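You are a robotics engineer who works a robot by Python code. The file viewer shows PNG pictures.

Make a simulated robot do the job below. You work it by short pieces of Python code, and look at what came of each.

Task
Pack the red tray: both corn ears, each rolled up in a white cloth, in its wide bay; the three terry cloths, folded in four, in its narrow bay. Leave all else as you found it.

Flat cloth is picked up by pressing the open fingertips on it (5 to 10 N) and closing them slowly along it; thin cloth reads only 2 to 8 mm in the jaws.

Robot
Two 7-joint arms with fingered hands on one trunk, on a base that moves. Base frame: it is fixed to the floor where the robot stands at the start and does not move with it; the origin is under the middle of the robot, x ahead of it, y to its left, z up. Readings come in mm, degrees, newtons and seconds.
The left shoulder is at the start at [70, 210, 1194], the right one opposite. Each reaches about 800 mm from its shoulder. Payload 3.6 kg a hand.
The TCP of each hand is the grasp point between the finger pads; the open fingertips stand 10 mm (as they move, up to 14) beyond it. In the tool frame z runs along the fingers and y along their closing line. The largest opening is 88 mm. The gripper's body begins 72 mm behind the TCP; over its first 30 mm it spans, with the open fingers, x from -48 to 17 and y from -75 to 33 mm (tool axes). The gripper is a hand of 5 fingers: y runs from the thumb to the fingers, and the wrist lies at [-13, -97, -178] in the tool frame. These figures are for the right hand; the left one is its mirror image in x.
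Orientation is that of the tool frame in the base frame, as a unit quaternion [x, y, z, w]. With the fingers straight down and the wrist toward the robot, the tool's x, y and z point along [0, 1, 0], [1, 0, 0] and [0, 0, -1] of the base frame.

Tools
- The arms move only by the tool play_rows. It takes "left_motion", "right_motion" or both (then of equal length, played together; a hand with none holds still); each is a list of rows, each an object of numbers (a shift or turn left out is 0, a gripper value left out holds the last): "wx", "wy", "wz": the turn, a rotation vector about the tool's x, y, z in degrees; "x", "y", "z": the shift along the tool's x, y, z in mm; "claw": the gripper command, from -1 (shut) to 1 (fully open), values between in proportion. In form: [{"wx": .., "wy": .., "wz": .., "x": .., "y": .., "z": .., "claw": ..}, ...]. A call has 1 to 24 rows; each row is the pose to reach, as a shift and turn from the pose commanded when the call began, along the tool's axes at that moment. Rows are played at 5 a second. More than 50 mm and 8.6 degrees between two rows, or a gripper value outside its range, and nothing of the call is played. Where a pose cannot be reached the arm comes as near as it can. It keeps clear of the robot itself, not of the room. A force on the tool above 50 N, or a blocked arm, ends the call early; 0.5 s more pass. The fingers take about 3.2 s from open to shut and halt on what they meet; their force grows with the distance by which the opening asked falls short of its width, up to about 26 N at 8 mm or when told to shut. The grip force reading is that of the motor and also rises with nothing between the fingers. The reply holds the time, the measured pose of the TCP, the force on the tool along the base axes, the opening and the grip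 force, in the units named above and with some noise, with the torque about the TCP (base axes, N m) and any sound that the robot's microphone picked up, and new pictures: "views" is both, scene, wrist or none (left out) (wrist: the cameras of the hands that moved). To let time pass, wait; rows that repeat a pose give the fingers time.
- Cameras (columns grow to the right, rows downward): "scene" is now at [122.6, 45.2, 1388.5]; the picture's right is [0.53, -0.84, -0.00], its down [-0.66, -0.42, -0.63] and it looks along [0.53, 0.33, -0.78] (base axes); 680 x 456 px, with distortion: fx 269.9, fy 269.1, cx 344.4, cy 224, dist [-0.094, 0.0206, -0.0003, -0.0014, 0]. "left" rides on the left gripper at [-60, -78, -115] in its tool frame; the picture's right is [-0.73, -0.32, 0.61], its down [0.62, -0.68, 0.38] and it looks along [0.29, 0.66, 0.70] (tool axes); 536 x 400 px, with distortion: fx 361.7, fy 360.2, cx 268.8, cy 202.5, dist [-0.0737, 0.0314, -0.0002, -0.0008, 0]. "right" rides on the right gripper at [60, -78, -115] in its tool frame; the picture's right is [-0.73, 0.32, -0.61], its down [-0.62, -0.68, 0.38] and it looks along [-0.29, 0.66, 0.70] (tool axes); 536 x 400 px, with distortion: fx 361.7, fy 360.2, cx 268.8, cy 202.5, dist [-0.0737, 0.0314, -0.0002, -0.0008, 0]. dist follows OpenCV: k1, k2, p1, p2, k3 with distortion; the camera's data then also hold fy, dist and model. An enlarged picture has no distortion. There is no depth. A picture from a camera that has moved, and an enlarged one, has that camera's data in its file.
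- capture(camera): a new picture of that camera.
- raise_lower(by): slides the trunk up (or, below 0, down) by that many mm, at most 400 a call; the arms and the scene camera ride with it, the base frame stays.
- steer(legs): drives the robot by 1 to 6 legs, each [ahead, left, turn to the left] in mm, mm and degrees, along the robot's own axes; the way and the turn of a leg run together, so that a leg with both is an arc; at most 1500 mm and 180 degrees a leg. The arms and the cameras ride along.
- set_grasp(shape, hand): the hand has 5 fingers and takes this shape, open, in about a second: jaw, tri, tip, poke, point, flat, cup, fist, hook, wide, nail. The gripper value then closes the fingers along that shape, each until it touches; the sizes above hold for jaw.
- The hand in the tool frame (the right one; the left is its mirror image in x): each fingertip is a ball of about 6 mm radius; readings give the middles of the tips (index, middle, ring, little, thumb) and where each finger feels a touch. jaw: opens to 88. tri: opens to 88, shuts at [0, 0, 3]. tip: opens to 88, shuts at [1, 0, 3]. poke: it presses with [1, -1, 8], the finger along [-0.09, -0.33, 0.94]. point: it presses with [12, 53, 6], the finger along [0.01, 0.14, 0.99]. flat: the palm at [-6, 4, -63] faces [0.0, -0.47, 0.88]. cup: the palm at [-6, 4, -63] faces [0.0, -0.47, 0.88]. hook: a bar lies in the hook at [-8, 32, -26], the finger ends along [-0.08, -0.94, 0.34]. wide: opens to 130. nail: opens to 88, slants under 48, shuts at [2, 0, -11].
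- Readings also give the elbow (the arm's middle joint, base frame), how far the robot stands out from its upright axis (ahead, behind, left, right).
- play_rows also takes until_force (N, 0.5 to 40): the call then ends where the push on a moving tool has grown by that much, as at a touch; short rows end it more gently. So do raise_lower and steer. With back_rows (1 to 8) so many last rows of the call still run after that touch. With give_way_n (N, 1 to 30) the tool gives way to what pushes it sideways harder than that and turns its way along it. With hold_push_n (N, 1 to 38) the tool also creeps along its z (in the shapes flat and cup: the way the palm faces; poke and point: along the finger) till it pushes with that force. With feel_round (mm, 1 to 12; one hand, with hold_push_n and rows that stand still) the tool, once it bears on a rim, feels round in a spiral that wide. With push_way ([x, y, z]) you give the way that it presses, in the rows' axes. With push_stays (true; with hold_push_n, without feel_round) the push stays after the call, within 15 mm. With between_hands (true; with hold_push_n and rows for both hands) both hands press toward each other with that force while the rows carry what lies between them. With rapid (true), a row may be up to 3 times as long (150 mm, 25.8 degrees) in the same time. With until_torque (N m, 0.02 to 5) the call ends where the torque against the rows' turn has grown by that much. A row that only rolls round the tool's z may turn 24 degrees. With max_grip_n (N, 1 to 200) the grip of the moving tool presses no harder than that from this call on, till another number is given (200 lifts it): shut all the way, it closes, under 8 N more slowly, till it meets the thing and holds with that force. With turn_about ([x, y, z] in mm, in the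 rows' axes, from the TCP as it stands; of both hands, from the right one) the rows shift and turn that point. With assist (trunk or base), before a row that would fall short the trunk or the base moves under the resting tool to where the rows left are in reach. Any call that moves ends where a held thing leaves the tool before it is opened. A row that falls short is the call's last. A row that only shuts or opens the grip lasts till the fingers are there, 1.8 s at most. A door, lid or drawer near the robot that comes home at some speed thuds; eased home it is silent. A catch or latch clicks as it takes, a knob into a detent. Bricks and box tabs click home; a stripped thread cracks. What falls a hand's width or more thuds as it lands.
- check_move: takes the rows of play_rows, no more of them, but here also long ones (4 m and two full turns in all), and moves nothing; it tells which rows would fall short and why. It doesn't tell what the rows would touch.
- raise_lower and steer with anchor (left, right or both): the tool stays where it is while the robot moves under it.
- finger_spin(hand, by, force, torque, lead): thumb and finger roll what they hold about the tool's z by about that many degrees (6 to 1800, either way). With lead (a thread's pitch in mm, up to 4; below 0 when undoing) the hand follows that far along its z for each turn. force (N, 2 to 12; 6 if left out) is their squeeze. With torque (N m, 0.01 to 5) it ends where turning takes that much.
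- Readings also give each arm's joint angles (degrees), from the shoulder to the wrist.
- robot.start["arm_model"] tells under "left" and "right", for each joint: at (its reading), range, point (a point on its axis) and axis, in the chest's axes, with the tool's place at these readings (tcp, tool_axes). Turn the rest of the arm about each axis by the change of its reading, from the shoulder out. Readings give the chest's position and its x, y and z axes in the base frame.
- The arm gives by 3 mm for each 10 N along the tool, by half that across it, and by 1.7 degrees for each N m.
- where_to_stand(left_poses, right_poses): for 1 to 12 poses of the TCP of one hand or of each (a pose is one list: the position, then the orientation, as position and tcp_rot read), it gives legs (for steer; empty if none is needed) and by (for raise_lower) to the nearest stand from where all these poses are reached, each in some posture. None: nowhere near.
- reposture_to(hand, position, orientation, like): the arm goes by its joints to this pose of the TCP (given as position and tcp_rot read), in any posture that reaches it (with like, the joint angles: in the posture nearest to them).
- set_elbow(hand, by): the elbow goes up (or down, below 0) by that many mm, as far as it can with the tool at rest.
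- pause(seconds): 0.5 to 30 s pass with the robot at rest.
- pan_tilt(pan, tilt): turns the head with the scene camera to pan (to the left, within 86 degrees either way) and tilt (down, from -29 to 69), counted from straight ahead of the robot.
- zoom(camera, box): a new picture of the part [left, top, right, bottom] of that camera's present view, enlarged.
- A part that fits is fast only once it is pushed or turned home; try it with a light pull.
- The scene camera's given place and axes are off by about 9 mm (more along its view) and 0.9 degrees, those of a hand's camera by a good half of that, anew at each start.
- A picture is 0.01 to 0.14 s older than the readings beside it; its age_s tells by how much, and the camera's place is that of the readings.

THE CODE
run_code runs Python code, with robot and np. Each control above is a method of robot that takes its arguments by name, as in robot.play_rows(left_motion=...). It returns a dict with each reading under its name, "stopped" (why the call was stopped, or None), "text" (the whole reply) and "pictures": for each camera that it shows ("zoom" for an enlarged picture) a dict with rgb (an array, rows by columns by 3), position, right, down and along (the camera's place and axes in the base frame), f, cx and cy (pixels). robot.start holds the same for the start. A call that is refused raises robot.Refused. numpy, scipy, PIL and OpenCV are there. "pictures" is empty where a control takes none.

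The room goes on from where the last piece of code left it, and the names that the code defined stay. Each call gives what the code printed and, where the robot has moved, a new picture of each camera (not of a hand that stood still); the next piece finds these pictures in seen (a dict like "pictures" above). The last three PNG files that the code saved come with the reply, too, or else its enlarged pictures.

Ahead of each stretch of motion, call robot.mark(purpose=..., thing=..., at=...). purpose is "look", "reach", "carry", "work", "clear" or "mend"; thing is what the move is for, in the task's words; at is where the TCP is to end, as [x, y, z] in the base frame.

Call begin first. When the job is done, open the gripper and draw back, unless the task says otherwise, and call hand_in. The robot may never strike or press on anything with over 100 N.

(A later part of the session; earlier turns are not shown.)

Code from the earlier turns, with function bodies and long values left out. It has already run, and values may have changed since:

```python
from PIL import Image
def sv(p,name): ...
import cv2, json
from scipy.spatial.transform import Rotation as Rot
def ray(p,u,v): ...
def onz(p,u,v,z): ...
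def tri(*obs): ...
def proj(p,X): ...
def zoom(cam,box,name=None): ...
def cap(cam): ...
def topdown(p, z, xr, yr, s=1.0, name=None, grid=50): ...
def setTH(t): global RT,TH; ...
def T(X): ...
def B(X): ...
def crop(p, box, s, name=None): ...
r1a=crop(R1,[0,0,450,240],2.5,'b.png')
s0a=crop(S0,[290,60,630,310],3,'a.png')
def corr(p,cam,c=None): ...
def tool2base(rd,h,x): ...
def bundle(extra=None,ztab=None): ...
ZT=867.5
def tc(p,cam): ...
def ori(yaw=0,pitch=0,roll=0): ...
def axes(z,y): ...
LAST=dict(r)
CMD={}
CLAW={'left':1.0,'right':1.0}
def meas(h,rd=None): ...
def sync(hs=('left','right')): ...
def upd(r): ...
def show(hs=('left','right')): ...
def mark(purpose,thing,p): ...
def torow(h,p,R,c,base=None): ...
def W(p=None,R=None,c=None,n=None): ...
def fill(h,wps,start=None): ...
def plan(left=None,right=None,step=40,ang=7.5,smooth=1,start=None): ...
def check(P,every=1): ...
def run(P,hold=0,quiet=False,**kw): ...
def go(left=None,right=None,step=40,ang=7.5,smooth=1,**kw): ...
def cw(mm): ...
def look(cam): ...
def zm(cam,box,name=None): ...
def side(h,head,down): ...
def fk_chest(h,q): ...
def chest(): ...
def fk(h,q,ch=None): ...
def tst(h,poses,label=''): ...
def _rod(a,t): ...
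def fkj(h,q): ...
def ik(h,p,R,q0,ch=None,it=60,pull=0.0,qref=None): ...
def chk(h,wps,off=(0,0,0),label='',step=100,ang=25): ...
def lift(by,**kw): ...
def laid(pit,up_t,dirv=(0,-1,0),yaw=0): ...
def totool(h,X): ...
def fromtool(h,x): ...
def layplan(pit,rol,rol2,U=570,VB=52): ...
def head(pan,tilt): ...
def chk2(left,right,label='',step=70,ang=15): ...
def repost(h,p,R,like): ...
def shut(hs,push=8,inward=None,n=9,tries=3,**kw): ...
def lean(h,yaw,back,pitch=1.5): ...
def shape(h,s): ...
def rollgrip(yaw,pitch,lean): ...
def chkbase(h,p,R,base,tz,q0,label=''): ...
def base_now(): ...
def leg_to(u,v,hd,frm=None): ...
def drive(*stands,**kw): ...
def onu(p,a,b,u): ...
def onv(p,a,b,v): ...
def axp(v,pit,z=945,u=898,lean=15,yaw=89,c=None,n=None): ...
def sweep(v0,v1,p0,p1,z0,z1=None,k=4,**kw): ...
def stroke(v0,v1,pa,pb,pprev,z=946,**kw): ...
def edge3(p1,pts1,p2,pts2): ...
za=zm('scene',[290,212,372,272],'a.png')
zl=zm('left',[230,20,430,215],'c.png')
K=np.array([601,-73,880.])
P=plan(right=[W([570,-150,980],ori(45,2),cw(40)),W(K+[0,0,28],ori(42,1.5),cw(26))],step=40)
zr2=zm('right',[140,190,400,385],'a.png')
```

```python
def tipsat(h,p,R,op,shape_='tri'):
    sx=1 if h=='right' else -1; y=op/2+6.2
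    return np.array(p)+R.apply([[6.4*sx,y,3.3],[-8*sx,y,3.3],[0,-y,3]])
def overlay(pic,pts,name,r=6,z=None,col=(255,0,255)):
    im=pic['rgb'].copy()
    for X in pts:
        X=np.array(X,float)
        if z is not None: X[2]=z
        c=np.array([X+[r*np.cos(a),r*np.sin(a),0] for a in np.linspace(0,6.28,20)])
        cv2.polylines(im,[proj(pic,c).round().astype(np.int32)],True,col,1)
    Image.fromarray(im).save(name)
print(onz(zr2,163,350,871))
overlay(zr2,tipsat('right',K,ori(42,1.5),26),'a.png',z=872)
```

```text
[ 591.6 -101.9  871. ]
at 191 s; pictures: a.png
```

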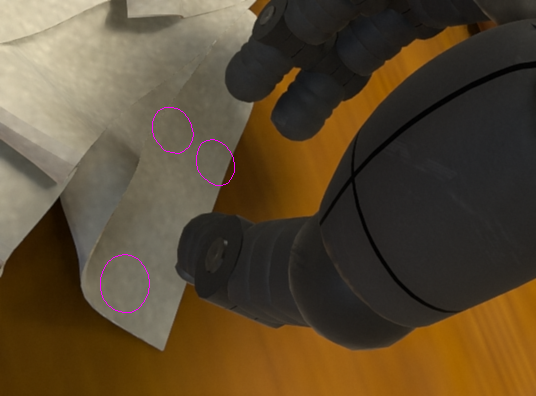

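```python
def pinch(hs,push=7,inward=None,grip=16,n=None):
    r=go(**{h:[W(n=4)] for h in hs},hold_push_n=push,quiet=True)
    print('touch',[(h,meas(h)[0][2].round(1),LAST[h+'_ft_force'][2]) for h in hs])
    n=n or int(max(LAST[h+'_grip_width'] for h in hs)/27*5)+2
    return shut(hs,push,inward=inward,n=n,max_grip_n=grip)
r=go(right=[W(K+[1,-1,1.5])],step=12,quiet=True)
r=pinch(['right'])
mark('carry','lift the second white cloth by its corner',[590,-130,1240])
r=go(right=[W(K+[0,-12,25],n=2),W(K+[0,-30,70])],step=25); print(LAST['right_fingertips'])
```

```text
right joints allow a turn about the tool's z of: [70.0, -90.0]
right resync 1.3 0.2
left_mean force: [-0.31, -1.03, -0.03] / right_mean force: [0.3, -0.81, 5.8] / right joints allow a turn about the tool's z of: [70.0, -90.0]
touch [('right', np.float64(880.5), 8.0)]
shut: None [('right', 0.0, 15.6)]
right: p=[602.3 -73.6 881.3] z=[0.02, 0.02, -1.0] y=[0.74, 0.67, 0.03] F=[ 0.2 -0.7  6.7] w=0.0 gf=15.6 q=[42.6, 30.7, -74.0, 84.1, 40.5, -38.4, 16.6] elbow=[ 346.5 -359.7 1144. ]
t 198.8 stopped None trunk z 1343.5
right joints allow a turn about the tool's z of: [50.0, -100.0]
right: p=[ 600.6 -102.8  947.4] z=[0.02, 0.02, -1.0] y=[0.74, 0.67, 0.03] F=[ 0.5 -0.2 -1.4] w=0.0 gf=15.7 q=[46.2, 39.3, -71.2, 96.8, 45.7, -45.6, 17.0] elbow=[ 343.5 -400.4 1174. ]
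t 200.3 stopped None trunk z 1343.4
[[7.1, -2.1, 2.3], [-7.4, 1.0, 3.9], [-21.2, -4.2, -55.4], [-31.1, -5.0, -59.5], [-2.0, -9.3, 2.7]]
at 200 s; pictures: scene, right
```

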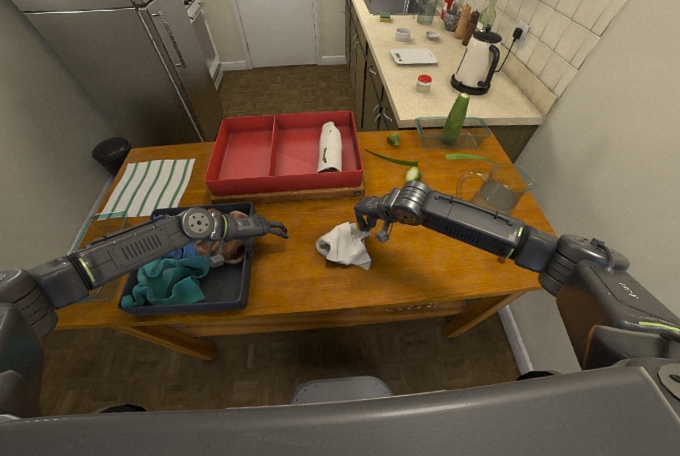

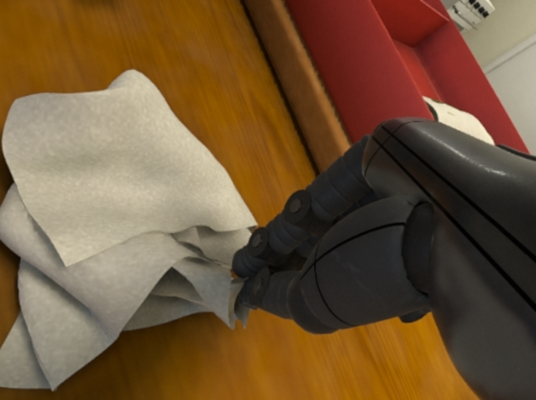

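```python
P=plan(right=[W([600,-110,1100],ori(45,25)),W([600,-110,1250],ori(48,45))],left=[W([560,150,965],ori(-62,22)),W([540,140,1010],ori(-60,35),cw(50))],step=35); check(P); r=run(P)
print(LAST['right_fingertips'])
za=zm('scene',[290,90,470,290],'a.png'); zl=look('left')
```

```text
rows 9 | every row is in reach
left fingertips at the last pose, as now bent (base frame): [[507.0, 246.0, 1037.0], [517.0, 255.0, 1037.0], [474.0, 317.0, 1046.0], [478.0, 326.0, 1049.0], [454.0, 308.0, 981.0]]
right fingertips at the last pose, as now bent (base frame): [[601.0, 60.0, 1245.0], [614.0, 56.0, 1245.0], [607.0, 9.0, 1283.0], [614.0, 2.0, 1285.0], [606.0, 52.0, 1239.0]]
left joints allow a turn about the tool's z of: [170.0, -60.0] / right joints allow a turn about the tool's z of: [60.0, 0.0]
left: p=[ 539.3  141.  1010.5] z=[0.29, -0.5, -0.82] y=[0.41, -0.71, 0.57] F=[-1.6 -1.4  0.6] w=50.3 gf=0.0 q=[21.0, 62.1, -50.6, 106.0, 137.7, -21.6, -88.3] elbow=[ 224.4  453.5 1197. ]
right: p=[ 599.  -108.3 1246.6] z=[0.47, 0.52, -0.71] y=[0.47, 0.53, 0.7] F=[ 1.4 -1.4 -2.4] w=0.0 gf=17.1 q=[50.4, 60.9, -51.4, 125.1, 53.8, -22.2, 22.4] elbow=[ 295.3 -484.5 1250. ]
t 205.8 stopped None trunk z 1343.1
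[[7.3, -2.2, 2.7], [-7.4, 1.0, 3.9], [-21.2, -4.2, -55.4], [-31.1, -5.0, -59.5], [-2.0, -8.0, 3.2]]
at 207 s; pictures: scene, right, left, a.png
```

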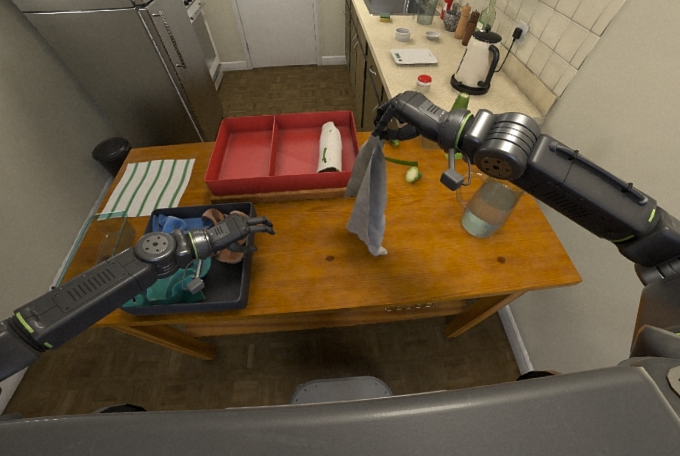

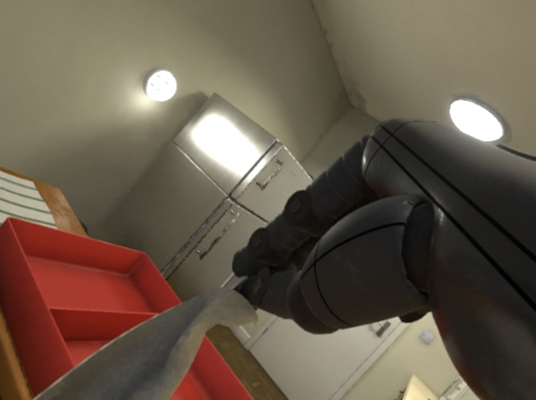

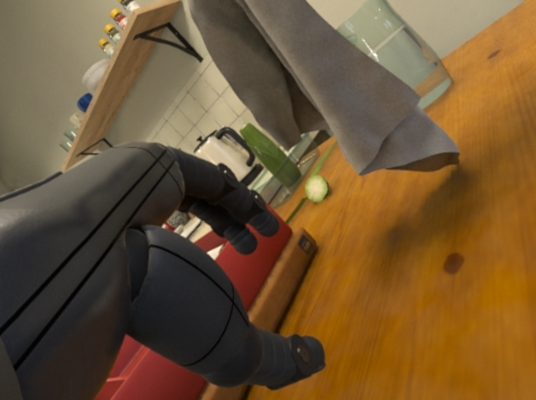

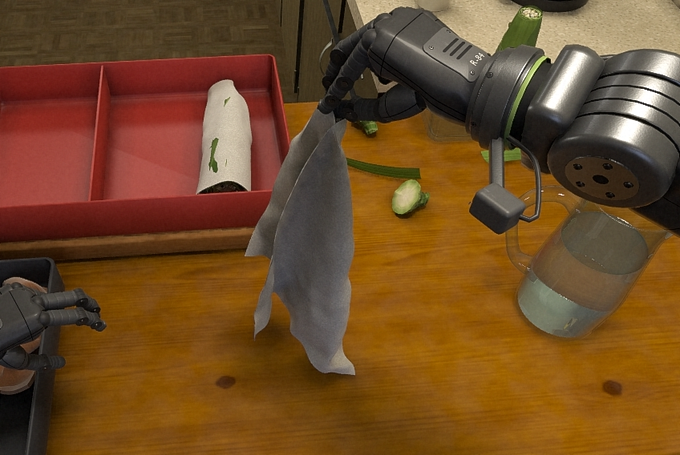

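```python
za=zm('scene',[325,130,405,265],'a.png'); zl=zm('left',[200,0,480,210],'b.png')
```

```text
at 209 s; pictures: a.png, b.png
```

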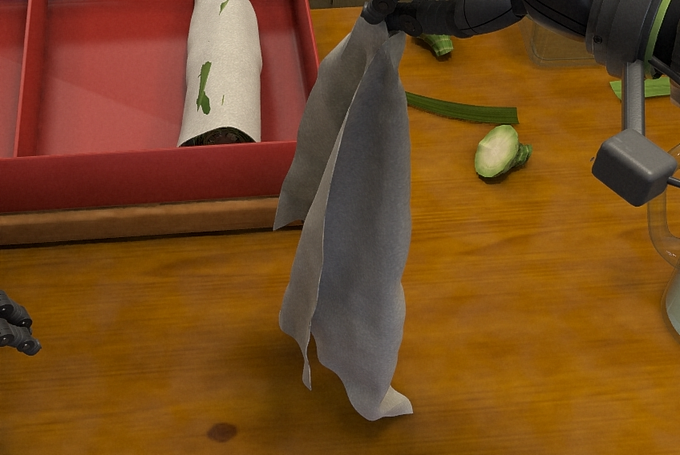

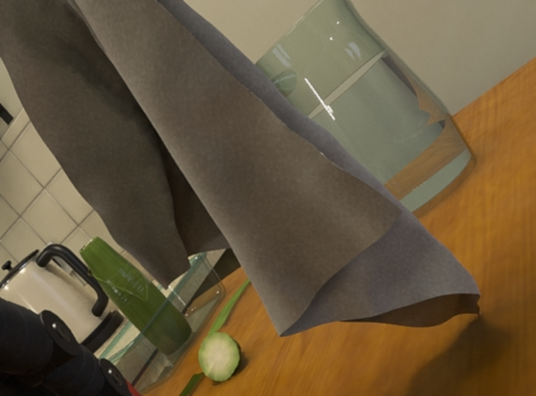

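```python
Pp=fromtool('right',[0,-3,3])
c1,e=tri((za,273,230),(zl,166,291)); print('far corner',c1,e,np.linalg.norm(c1-Pp))
c2,e=tri((za,310,392),(zl,403,211)); print('near corner',c2,e,np.linalg.norm(c2-Pp))
c3,e=tri((za,279,322),(zl,280,337)); print('fold',c3,e,np.linalg.norm(c3-Pp))
print(edge3(za,[(276,205),(285,180),(297,140)],zl,[(166,291),(120,245),(75,190),(45,140),(10,60)]))
print(edge3(za,[(285,226),(300,221)],zl,[(166,291),(190,267),(187,256),(228,248)]))
```

```text
far corner [ 643.2  -55.7 1018.4] [1.0, 1.0] 234.2932452563563
near corner [526.  -74.3 978.4] [1.3, 1.3] 276.0014811979067
fold [604.2 -56.4 960.1] [5.1, 5.1] 287.0132467065249
[(array([ 647.9,  -58.7, 1039.5]), 0.1), (array([ 653.7,  -65.4, 1059.2]), 0.2), (array([ 656.2,  -73.2, 1095.8]), 0.0)]
[(array([ 646.1,  -65.4, 1017.8]), 0.1), (array([ 651.4,  -77.3, 1016.3]), 0.0)]
at 209 s; pictures: none, as the robot has not moved
```

```python
G=np.array([650,-72,1032.]); Rg=side('left',-68,20); zg=Rg.as_matrix()[:,2]
mark('reach','second white cloth, its other corner',G)
P=plan(left=[W(G-zg*110+[-15,0,-5],ori(-60,45)*Rot.from_rotvec(((ori(-60,45)).inv()*Rg).as_rotvec()*0.7),cw(44)),W(G-zg*55,Rg,cw(42))],step=35); check(P); r=run(P)
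za=zm('scene',[300,140,400,250],'a.png'); zl=zm('left',[200,130,480,340],'b.png')
```

```text
rows 13 | every row is in reach
left fingertips at the last pose, as now bent (base frame): [[641.0, 159.0, 1057.0], [638.0, 164.0, 1044.0], [577.0, 183.0, 1048.0], [571.0, 188.0, 1040.0], [590.0, 124.0, 1051.0]]
left joints allow a turn about the tool's z of: [30.0, 0.0]
left: p=[ 629.9  -23.3 1052.5] z=[0.35, -0.87, -0.34] y=[0.93, 0.37, 0.0] F=[-2.4 -2.6  1. ] w=41.9 gf=0.0 q=[34.1, 33.8, -65.5, 104.0, 162.4, 33.7, -35.9] elbow=[ 310.8  342.4 1128. ]
t 212.8 stopped None trunk z 1344.2
at 213 s; pictures: scene, left, a.png, b.png
```

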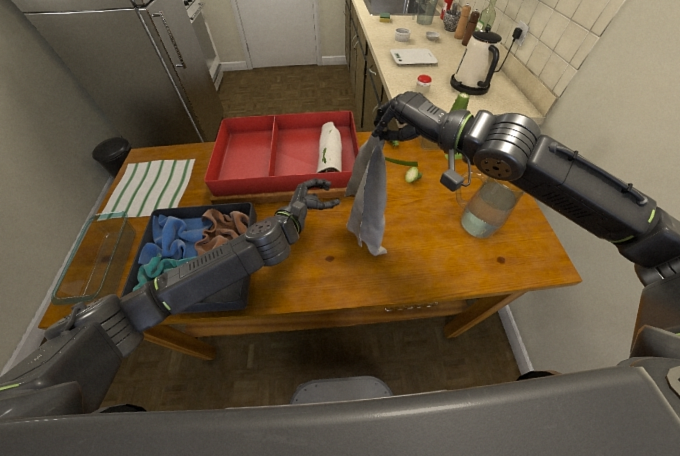

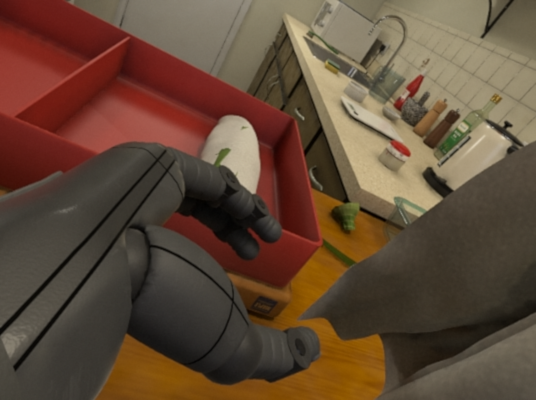

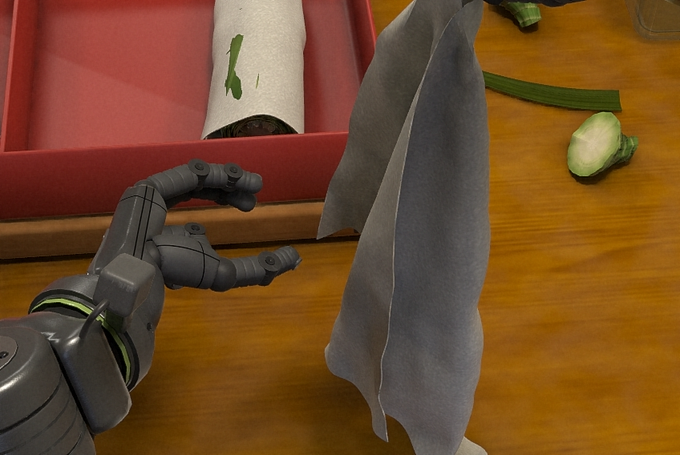

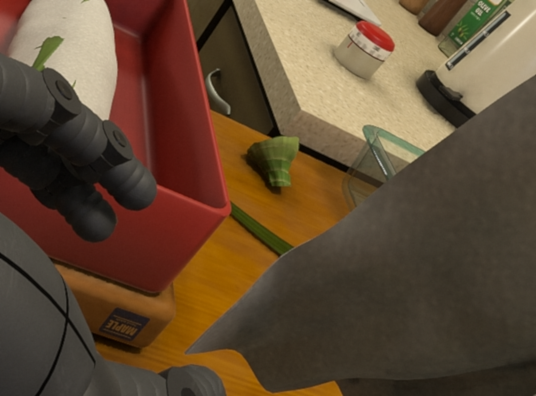

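```python
c1,e=tri((za,317,238),(zl,184,353)); print(c1,e,totool('left',c1))
print(edge3(za,[(322,215),(331,180),(349,135)],zl,[(184,353),(250,287),(282,255),(400,180),(536,75)]))
print(edge3(za,[(335,232),(357,232)],zl,[(184,353),(236,350),(268,391),(335,380)]))
Lw=[W(G),W([620,20,1100],ori(-35,35,-25)),W([600,85,1180],ori(-25,35,-15)),W([690,85,1185]),W([560,85,1040]),W([400,85,900],ori(-25,40,-10))]
Rw_=[W(),W([600,-130,1215]),W([600,-135,1180],ori(48,35)),W([690,-135,1185]),W([560,-135,1040]),W([400,-135,900],ori(48,25))]
chk2(Lw,Rw_,step=50,ang=10)
```

```text
[ 642.9  -55.1 1020.7] [0.3, 0.3] [18.1  0.2 43.1]
[(array([ 646. ,  -58.2, 1038. ]), 0.2), (array([ 650.7,  -63.6, 1062.8]), 0.1), (array([ 650.2,  -73.2, 1098.5]), 0.2)]
[(array([ 647. ,  -66.3, 1021. ]), 0.0), (array([674.8, -83.3, 987.3]), 0.0)]
 20 ['every row is in reach']
at 213 s; pictures: scene
```

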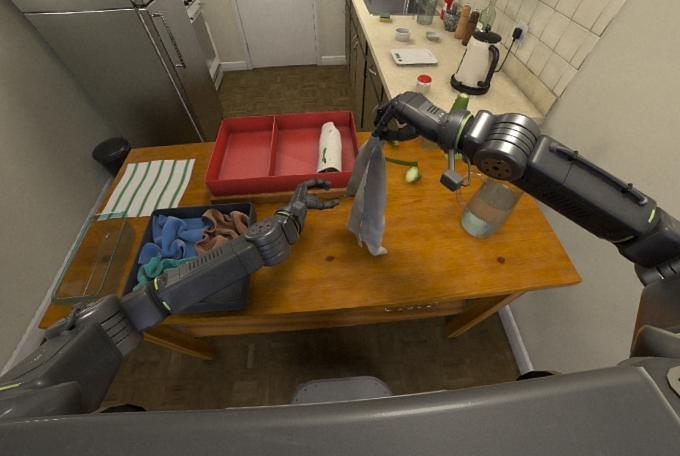

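```python
G=np.array([648,-69,1037.])
r=go(left=[W(G)],step=20,quiet=True)
r=shut(['left'],0,n=8,max_grip_n=16); print(LAST['left_fingertips'])
zl=zm('left',[180,180,460,390],'b.png')
```

```text
left joints allow a turn about the tool's z of: [20.0, 0.0]
shut: None [('left', 0.0, 16.2)]
left: p=[ 647.   -68.6 1038.4] z=[0.35, -0.87, -0.34] y=[0.93, 0.37, 0.0] F=[-2.6 -2.5  2.2] w=0.0 gf=16.2 q=[35.6, 24.6, -66.6, 94.9, 159.9, 33.5, -35.9] elbow=[ 327.4  297.3 1115. ]
t 217.3 stopped None trunk z 1344.1
[[-7.4, 0.9, 2.9], [7.0, 1.5, 5.8], [21.5, -4.8, -54.2], [30.7, -4.9, -59.0], [0.4, -6.2, 2.7]]
at 218 s; pictures: scene, left, b.png
```

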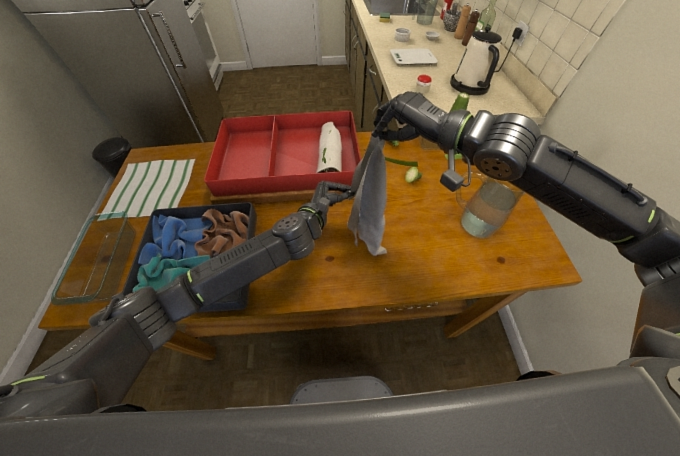

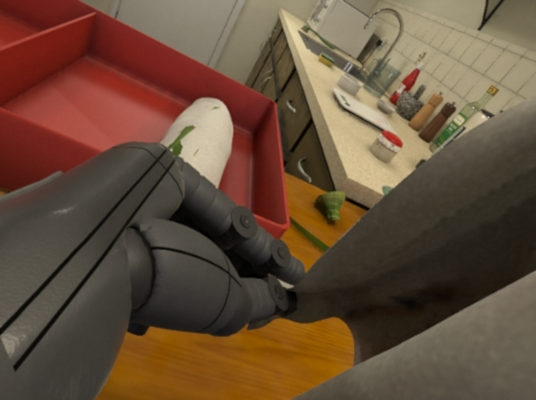

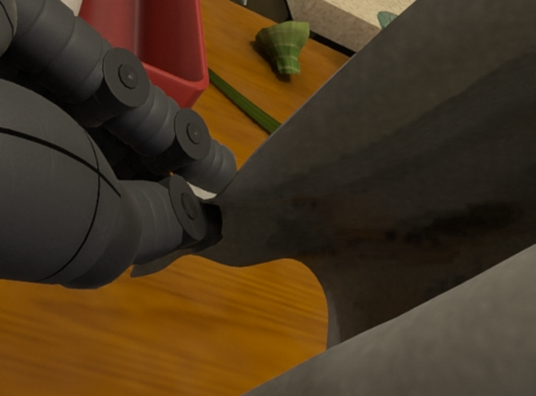

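```python
mark('work','spread the second white cloth',[620,70,1205])
Rl=ori(-25,40,-20)
P=plan(left=[W([645,-10,1075]),W([630,45,1135],Rl),W([620,70,1205])],right=[W([605,-115,1235]),W([615,-130,1215],ori(55,38)),W([620,-142,1205],ori(60,35))],step=30)
print([round(np.linalg.norm(a[0]-b[0])) for a,b in zip(P['left'],P['right'])]); check(P); r=run(P)
za=zm('scene',[250,90,450,290],'a.png')
```

```text
[207, 198, 193, 191, 188, 187, 186, 187, 188, 189, 191, 194, 200, 212]
rows 14 | every row is in reach
left fingertips at the last pose, as now bent (base frame): [[577.0, 225.0, 1207.0], [583.0, 237.0, 1201.0], [552.0, 277.0, 1237.0], [553.0, 288.0, 1237.0], [575.0, 234.0, 1200.0]]
right fingertips at the last pose, as now bent (base frame): [[628.0, 32.0, 1199.0], [642.0, 32.0, 1199.0], [646.0, -8.0, 1245.0], [655.0, -14.0, 1248.0], [635.0, 25.0, 1195.0]]
left joints allow a turn about the tool's z of: [200.0, -20.0] / right joints allow a turn about the tool's z of: [0.0, -140.0]
left: p=[ 619.    70.  1205.9] z=[0.4, -0.57, -0.72] y=[0.69, -0.32, 0.64] F=[-1.5 -6.2  0.4] w=0.0 gf=16.0 q=[99.7, 58.9, -116.4, 121.4, 157.2, 21.2, -51.6] elbow=[ 329.4  443.1 1362. ]
right: p=[ 618.3 -139.4 1201.7] z=[0.28, 0.49, -0.82] y=[0.41, 0.71, 0.57] F=[ 0.7  2.7 -1.1] w=0.0 gf=16.1 q=[60.2, 61.3, -62.0, 109.1, 110.7, -28.8, -35.4] elbow=[ 307.9 -483.9 1271. ]
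t 221.4 stopped None trunk z 1343.7
at 222 s; pictures: scene, right, left, a.png
```

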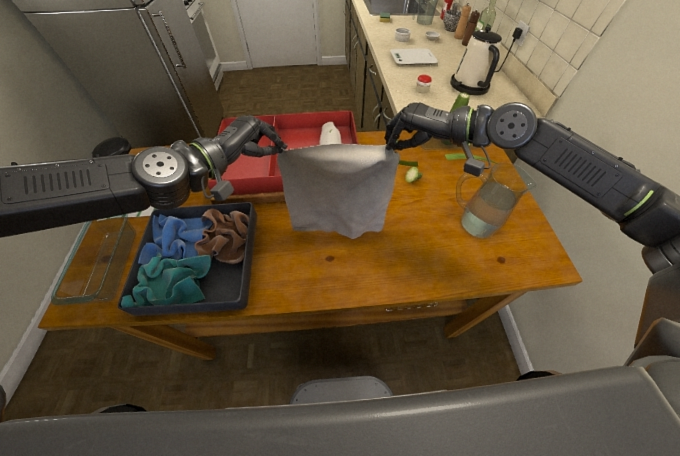

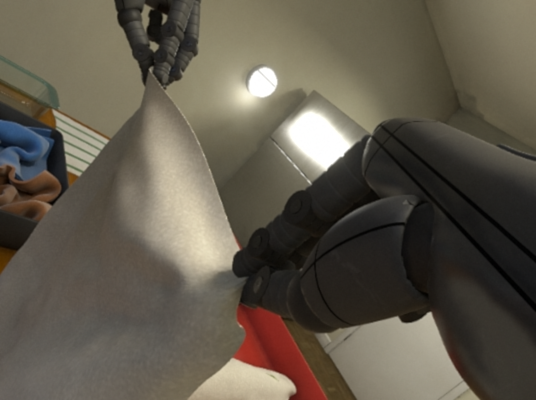

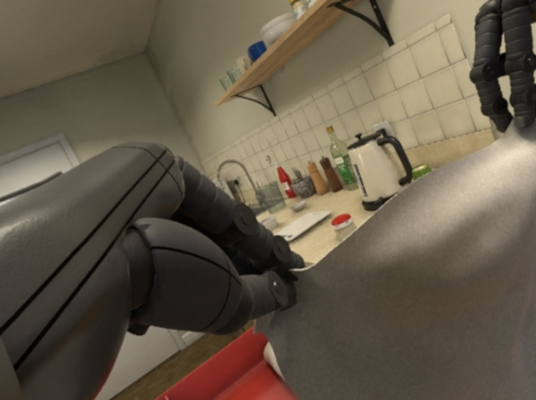

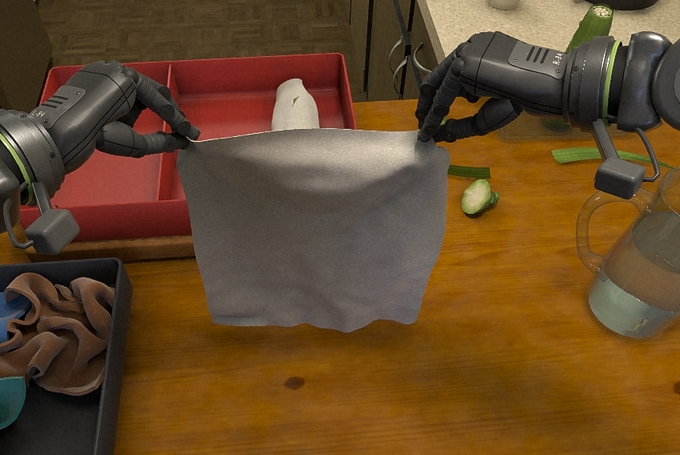

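```python
mark('work','lay the second white cloth flat',[437,66,895])
VL,VR=62,-145
P=plan(left=[W([700,VL,1208]),W([738,VL,1200],n=2),W([738,VL,1180],n=2),W([585,VL,1025],ori(-25,35,-15)),W([470,VL,920]),W([437,VL,895],ori(-25,30,-10))],
       right=[W([700,VR,1208]),W([738,VR,1200],n=2),W([738,VR,1180],n=2),W([585,VR,1025],ori(52,25)),W([470,VR,920]),W([437,VR,895],ori(45,15))],step=30)
check(P)
```

```text
rows 21 | every row is in reach
left fingertips at the last pose, as now bent (base frame): [[406.0, 167.0, 895.0], [410.0, 182.0, 891.0], [381.0, 212.0, 937.0], [380.0, 222.0, 938.0], [402.0, 177.0, 891.0]]
right fingertips at the last pose, as now bent (base frame): [[453.0, -21.0, 890.0], [467.0, -24.0, 888.0], [469.0, -49.0, 944.0], [476.0, -55.0, 948.0], [457.0, -29.0, 887.0]]
at 222 s; pictures: scene
```

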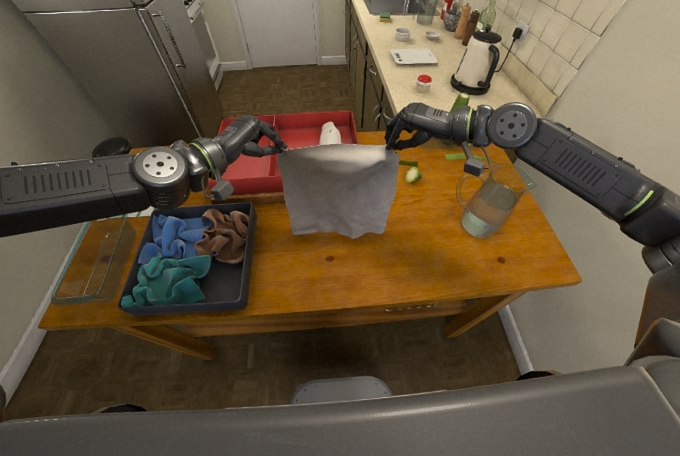

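```python
r=run(P)
za=zm('scene',[260,180,440,330],'a.png')
```

```text
left joints allow a turn about the tool's z of: [110.0, -110.0] / right joints allow a turn about the tool's z of: [70.0, -30.0]
left: p=[437.   62.2 895.9] z=[0.38, -0.37, -0.85] y=[0.78, -0.37, 0.51] F=[-0.3 -5.9  0.4] w=0.0 gf=16.1 q=[46.7, 47.6, -119.3, 113.0, 121.9, 54.3, -54.1] elbow=[ 303.6  402.5 1179. ]
right: p=[ 435.2 -144.1  892.3] z=[0.18, 0.18, -0.97] y=[0.68, 0.68, 0.25] F=[0.9 3.4 0.6] w=0.0 gf=15.5 q=[-6.1, 50.3, -42.0, 117.4, 22.8, -25.1, 9.8] elbow=[ 151.6 -452.  1132. ]
t 228.2 stopped None trunk z 1343.8
at 228 s; pictures: scene, right, left, a.png
```

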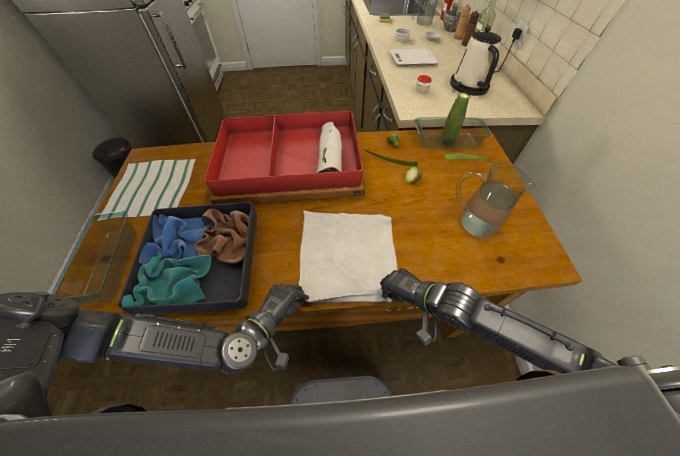

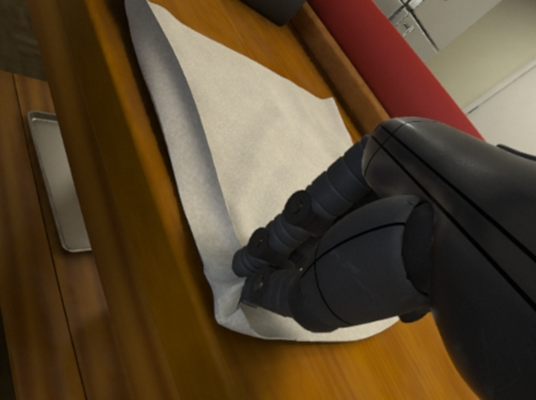

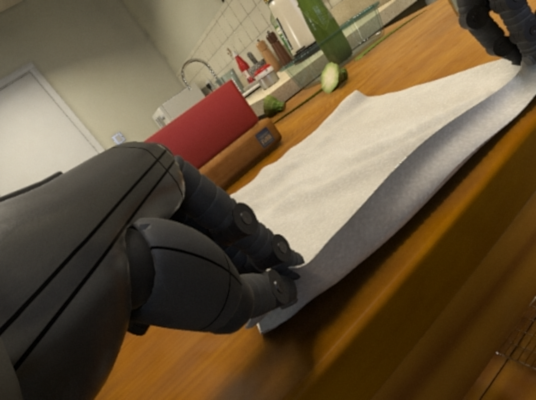

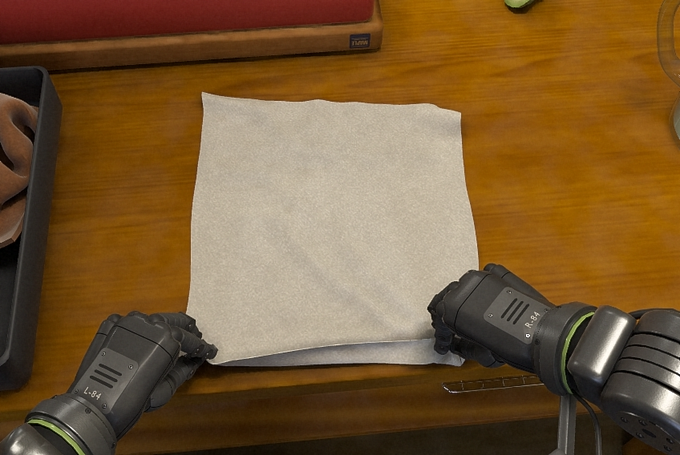

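```python
pl,Rl=CMD['left']; pr,Rr=CMD['right']
mark('clear','second white cloth',[420,130,990])
r=go(left=[W(pl+[7,-3,-4],n=2),W(c=cw(26),n=1)],right=[W(pr+[7,3,-7],n=2),W(c=cw(30),n=1)],hold=3,smooth=0,quiet=True)
pl,Rl=CMD['left']; pr,Rr=CMD['right']
P=plan(left=[W(pl+[-22,22,8],n=2),W([420,150,1000],ori(-45,35),cw(50))],right=[W(pr+[0,0,35],n=2),W([470,-230,1030],ori(30,25),cw(50))],step=35); check(P); r=run(P)
za=zm('scene',[260,180,440,330],'a.png')
```

```text
left_mean force: [-0.67, -2.54, 0.83] / right_mean force: [1.59, 0.26, 5.44] / left joints allow a turn about the tool's z of: [260.0, -110.0] / right joints allow a turn about the tool's z of: [70.0, -30.0]
rows 7 | every row is in reach
left fingertips at the last pose, as now bent (base frame): [[375.0, 243.0, 1009.0], [382.0, 255.0, 1009.0], [347.0, 292.0, 1035.0], [348.0, 301.0, 1039.0], [351.0, 265.0, 987.0]]
right fingertips at the last pose, as now bent (base frame): [[523.0, -76.0, 1034.0], [533.0, -86.0, 1034.0], [511.0, -128.0, 1068.0], [516.0, -137.0, 1072.0], [501.0, -109.0, 1015.0]]
left joints allow a turn about the tool's z of: [230.0, -70.0] / right joints allow a turn about the tool's z of: [80.0, -20.0]
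left: p=[ 419.7  150.9 1000.2] z=[0.41, -0.41, -0.82] y=[0.58, -0.58, 0.58] F=[-0.7 -2.7  0.7] w=49.0 gf=0.1 q=[58.1, 78.5, -120.0, 129.1, 93.5, 30.5, -43.9] elbow=[ 214.3  488.5 1286. ]
right: p=[ 468.8 -228.5 1028. ] z=[0.37, 0.21, -0.91] y=[0.78, 0.45, 0.42] F=[ 1.3 -0.7 -1.6] w=49.2 gf=0.1 q=[-29.7, 62.2, -6.1, 135.3, 18.7, -24.2, 30.6] elbow=[ 105.7 -498.4 1203. ]
t 233.3 stopped None trunk z 1343.6
at 234 s; pictures: scene, right, left, a.png
```

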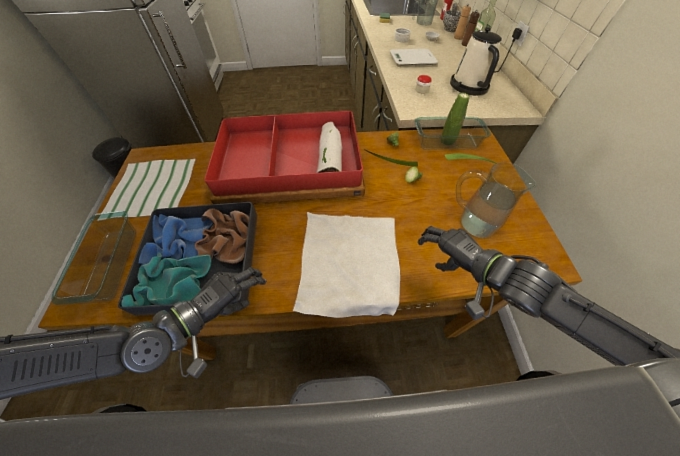

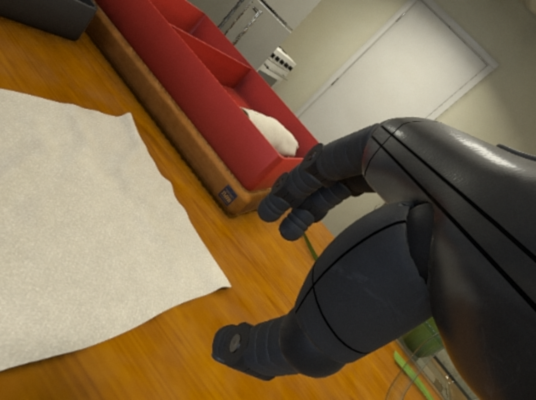

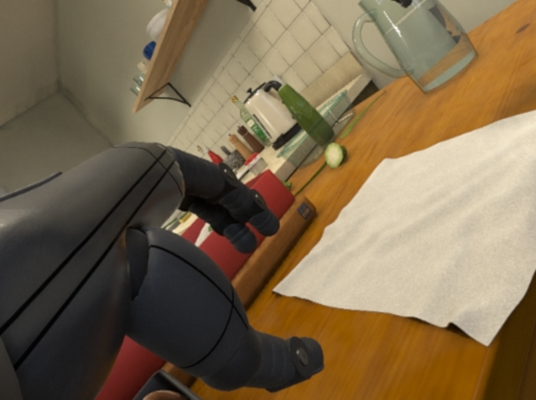

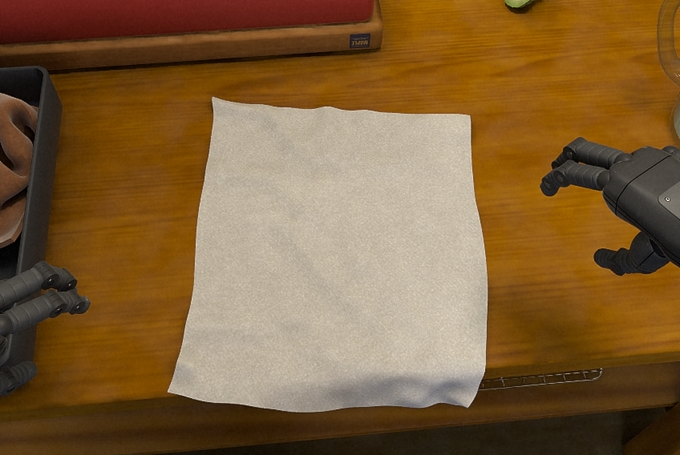

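```python
topdown(za,870,(350,770),(-240,140),2,'a.png');
ze=zm('scene',[400,80,540,190],'b.png')
print('earR top',tri((ze,0,0),(ze,1,1))[1] if False else '')
```

```text
earR top
at 234 s; pictures: a.png, b.png
```

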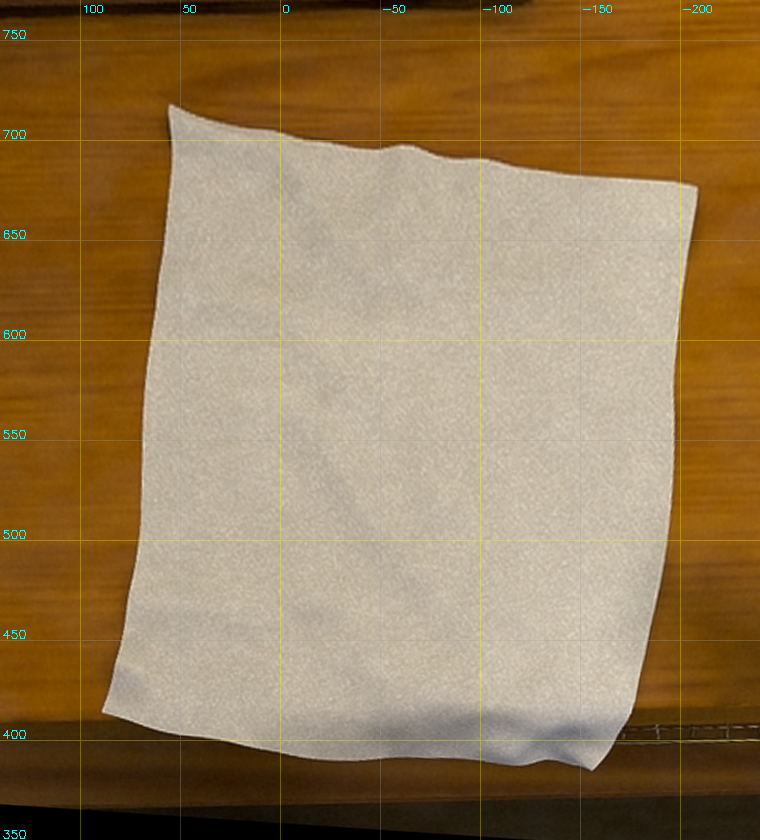

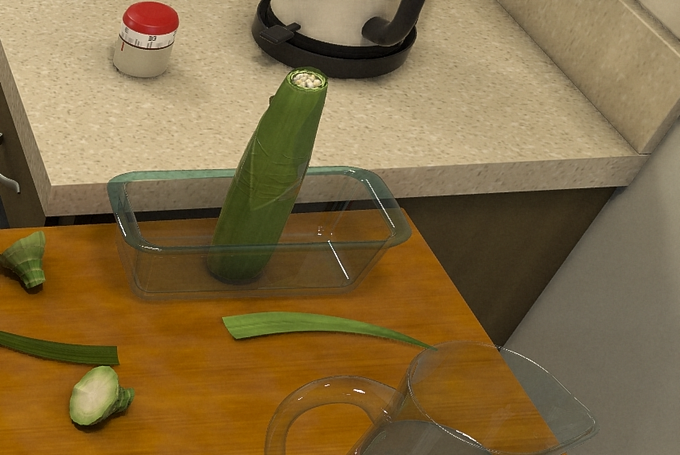

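```python
ER,e=tri((ze,308,79),(tc(r1a,'right'),1063,195),(tc(s0a,'scene'),941,119)); print('top',ER,e,'base',onz(ze,235,266,ZT+6))
print('rim',tri((ze,408,232),(tc(s0a,'scene'),1000,283)),[onz(ze,u,v,940) for u,v in ((130,250),(400,245),(375,170),(110,178))])
print('jug top',[onz(ze,485,405,z) for z in (1050,1070,1090)])
Rg=side('right',15,30)
for base in ((215,-200,20),(225,-230,15)):
    chkbase('right',[1024,-480,985],Rg,base,1344,[50,30,-40,50,0,-20,60])
    chkbase('right',[1000,-470,1110],Rg,base,1344,[50,30,-40,50,0,-20,60])
```

```text
top [1026.9 -481.6 1065.7] [1.2, 0.7, 0.6] base [1025.8 -482.6  873.5]
rim (array([ 981.9, -612.3,  939.9]), [0.6, 0.6]) [array([ 972. , -346.2,  940. ]), array([ 963.2, -597.9,  940. ]), array([1079.8, -618.1,  940. ]), array([1083.3, -352.3,  940. ])]
jug top [array([ 656.1, -483.6, 1050. ]), array([ 637.5, -464.5, 1070. ]), array([ 619. , -445.5, 1090. ])]
 (215, -200, 20) 1344 [ 43.1   3.8  54.4  48.1 -50.  -15.1  89.9] 0.0 elbow [ 574.  -340.5 1133.9]
 (215, -200, 20) 1344 [ 33.6   6.6  30.5  79.9 -27.8 -46.9  86.4] 0.0 elbow [ 545.9 -356.9 1105.9]
 (225, -230, 15) 1344 [ 41.    1.   36.9  46.5 -61.9 -21.  113.9] 0.0 elbow [ 562.7 -380.9 1128.4]
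 (225, -230, 15) 1344 [ 34.1   3.   19.8  78.7 -33.1 -49.1  95. ] 0.0 elbow [ 540.3 -390.3 1106.7]
at 234 s; pictures: none, as the robot has not moved
```

```python
mark('reach','right corn ear',[1026,-482,985])
shape('right','jaw'); sync()
P=plan(right=[W([540,-270,1150],side('right',0,40))],step=40,ang=8); check(P); r=run(P)
r=drive((215,-195,20)); show()
```

```text
right jaw [[5.3, 48.7, 1.4], [-8.8, 49.4, 3.2], [-23.4, 45.5, 0.4], [-37.2, 40.2, -12.1], [0.4, -50.1, 0.6]] 79.7
rows 15 | right hand would fall short: row 8, 9, 10, 11, 14, 15 (row 8: joint 4 at its end (1 is at the shoulder); short by 6.0 mm and 4.0 degrees; no clear posture reaches the last pose from here; it does with the base 0.0 mm ahead and -100.0 to the left; it does with the tool turned by [9.0, 3.0, 11.0] degrees about the base axes; with assist the robot looks for a place from which the rows are in reach)
right fingertips at the last pose, as now bent (base frame): [[611.0, -161.0, 1153.0], [603.0, -165.0, 1141.0], [592.0, -167.0, 1133.0], [572.0, -167.0, 1132.0], [580.0, -66.0, 1149.0]]
right resync 74.4 58.8
right hand out of reach, approached as far as the arm can: row 8 (row 8: joint 4 at its end (1 is at the shoulder); short by 6.0 mm and 4.0 degrees) / right joints allow a turn about the tool's z of: [0.0, -100.0]
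right: p=[ 506.4 -249.1 1087. ] z=[0.62, 0.24, -0.75] y=[0.73, -0.52, 0.44] F=[ 0.8 -1.2 -1.6] w=82.8 gf=0.1 q=[-24.6, 11.5, 1.8, 143.7, -8.3, -50.4, 51.2] elbow=[  53.2 -290.8 1058. ]
t 237.7 stopped None trunk z 1343.0
base [ 210.8 -190.3   19.9] None
[]
left: p=[477.3  83.7 999.6] z=[0.52, -0.25, -0.82] y=[0.74, -0.35, 0.58] F=[ 0.1 -2.1  0.8] w=49.1 gf=0.0 q=[58.1, 78.5, -119.9, 129.2, 93.7, 30.4, -44.0] elbow=[ 170.3  333.6 1286. ]
right: p=[ 693.5 -265.5 1086.7] z=[0.51, 0.43, -0.75] y=[0.86, -0.24, 0.44] F=[ 0.9 -1.3 -1.5] w=82.8 gf=0.1 q=[-24.6, 11.6, 1.9, 143.7, -8.2, -50.5, 51.2] elbow=[ 279.5 -455.3 1058. ]
t 239.8 stopped None trunk z 1343.0
at 240 s; pictures: scene, right, left
```

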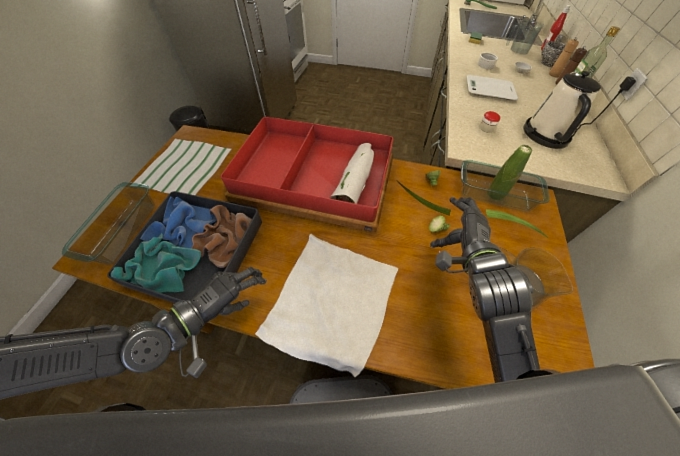

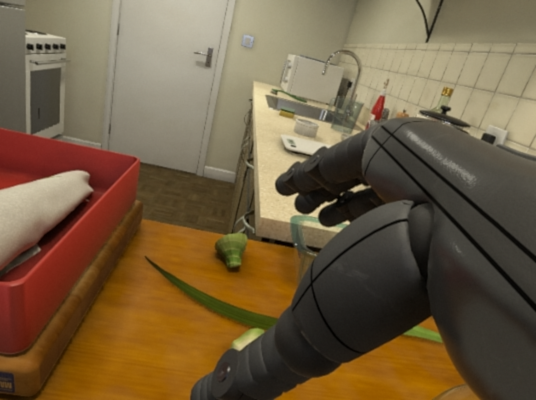

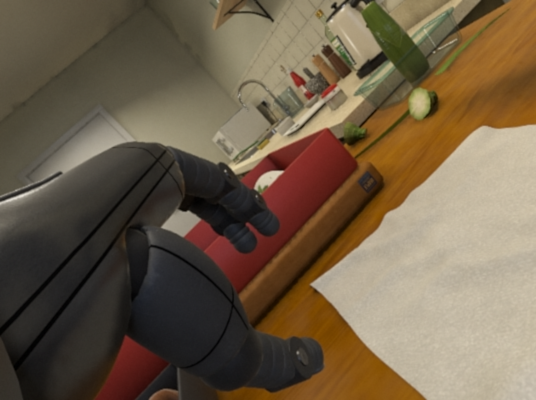

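```python
def ok(P):
    N=len(next(iter(P.values()))); idx=list(range(N)) if N<=24 else list(np.unique(np.linspace(0,N-1,24).round().astype(int)))
    t=robot.check_move(**{h+'_motion':[torow(h,L[i][0],L[i][1],None) for i in idx] for h,L in P.items()})['text']
    good='every row is in reach' in t and 'fall short' not in t
    if not good: print('CHECK',N,[l[:330] for l in t.split('\n') if 'fingertips' not in l])
    return good
def do(left=None,right=None,step=40,ang=7.5,smooth=1,**kw):
    P=plan(left,right,step,ang,smooth); assert ok(P),'not in reach'
    r=run(P,**kw); assert not r['stopped'] or 'until_force' in kw,'stopped'
    assert 'out of reach' not in r['text'],'fell short'
    return r
def elbow(h,by): r=robot.set_elbow(hand=h,by=by); upd(r); sync([h]); show([h]); return r
CLAW['right']=1
elbow('right',170)
Rg=side('right',15,35); zg=Rg.as_matrix()[:,2]; ER=np.array([1026.3,-482,985.])
r=do(right=[W([820,-420,1150],side('right',25,42)),W([900,-490,1125],Rg)],step=35)
```

```text
right: p=[ 692.5 -265.  1087.4] z=[0.51, 0.43, -0.75] y=[0.86, -0.25, 0.44] F=[ 1.4 -1.3 -1.7] w=82.8 gf=0.0 q=[11.2, 71.1, -54.0, 144.0, -26.7, -74.3, 123.4] elbow=[ 485.3 -615.1 1226. ]
t 241.8 stopped None trunk z 1342.2
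right joints allow a turn about the tool's z of: [40.0, -100.0]
right: p=[ 900.8 -489.4 1125. ] z=[0.79, 0.21, -0.57] y=[0.26, -0.96, 0.0] F=[ 0.7 -1.6 -1.8] w=82.8 gf=0.1 q=[20.9, 75.6, -34.2, 107.2, 9.2, -70.7, 156.3] elbow=[ 502.6 -619.9 1265. ]
t 245.3 stopped None trunk z 1342.4
at 245 s; pictures: scene, right
```

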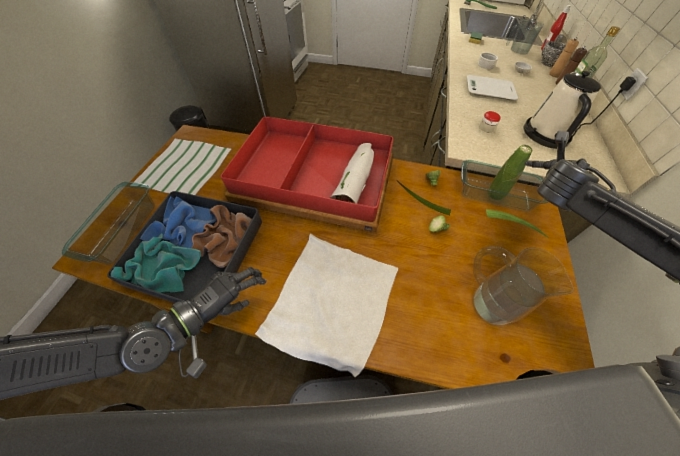

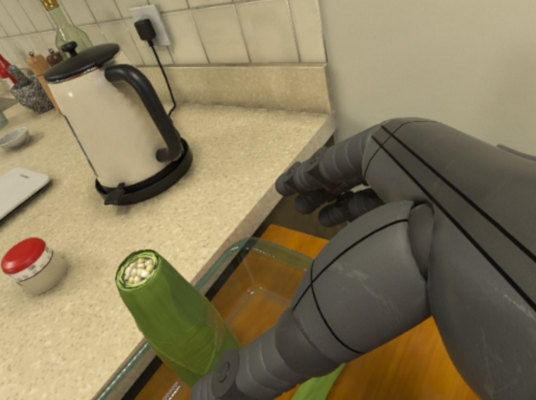

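```python
Rw_=tc(seen['right'],'right'); Sw=tc(seen['scene'],'scene')
print(tri((Rw_,138,269),(Sw,526,149),(ze,308,79)))
def clr_jug():
    _,_,pts=fk('right',LAST['right_joint angles']); rim=np.array([[642+60*np.cos(a),-470+60*np.sin(a),1066] for a in np.linspace(0,6.28,24)]+[[660,-370,1040],[640,-560,1068]])
    seg=np.concatenate([np.linspace(pts[2],pts[3],10),np.linspace(pts[3],pts[5],15)])
    print('arm axis to jug',np.linalg.norm(seg[:,None]-rim[None],axis=2).min().round())
r=do(right=[W(ER-zg*80)],step=30); clr_jug()
```

```text
(array([1027.8, -483.2, 1065.5]), [0.2, 0.3, 0.2])
right joints allow a turn about the tool's z of: [100.0, -70.0]
right: p=[ 963.4 -497.8 1031.3] z=[0.79, 0.22, -0.57] y=[0.26, -0.96, 0.0] F=[ 0.8 -1.1 -2.1] w=82.8 gf=0.1 q=[27.0, 58.1, -39.0, 79.8, -2.0, -55.8, 153.4] elbow=[ 530.5 -564.3 1196. ]
t 246.6 stopped None trunk z 1343.6
arm axis to jug 79.0
at 247 s; pictures: scene, right
```

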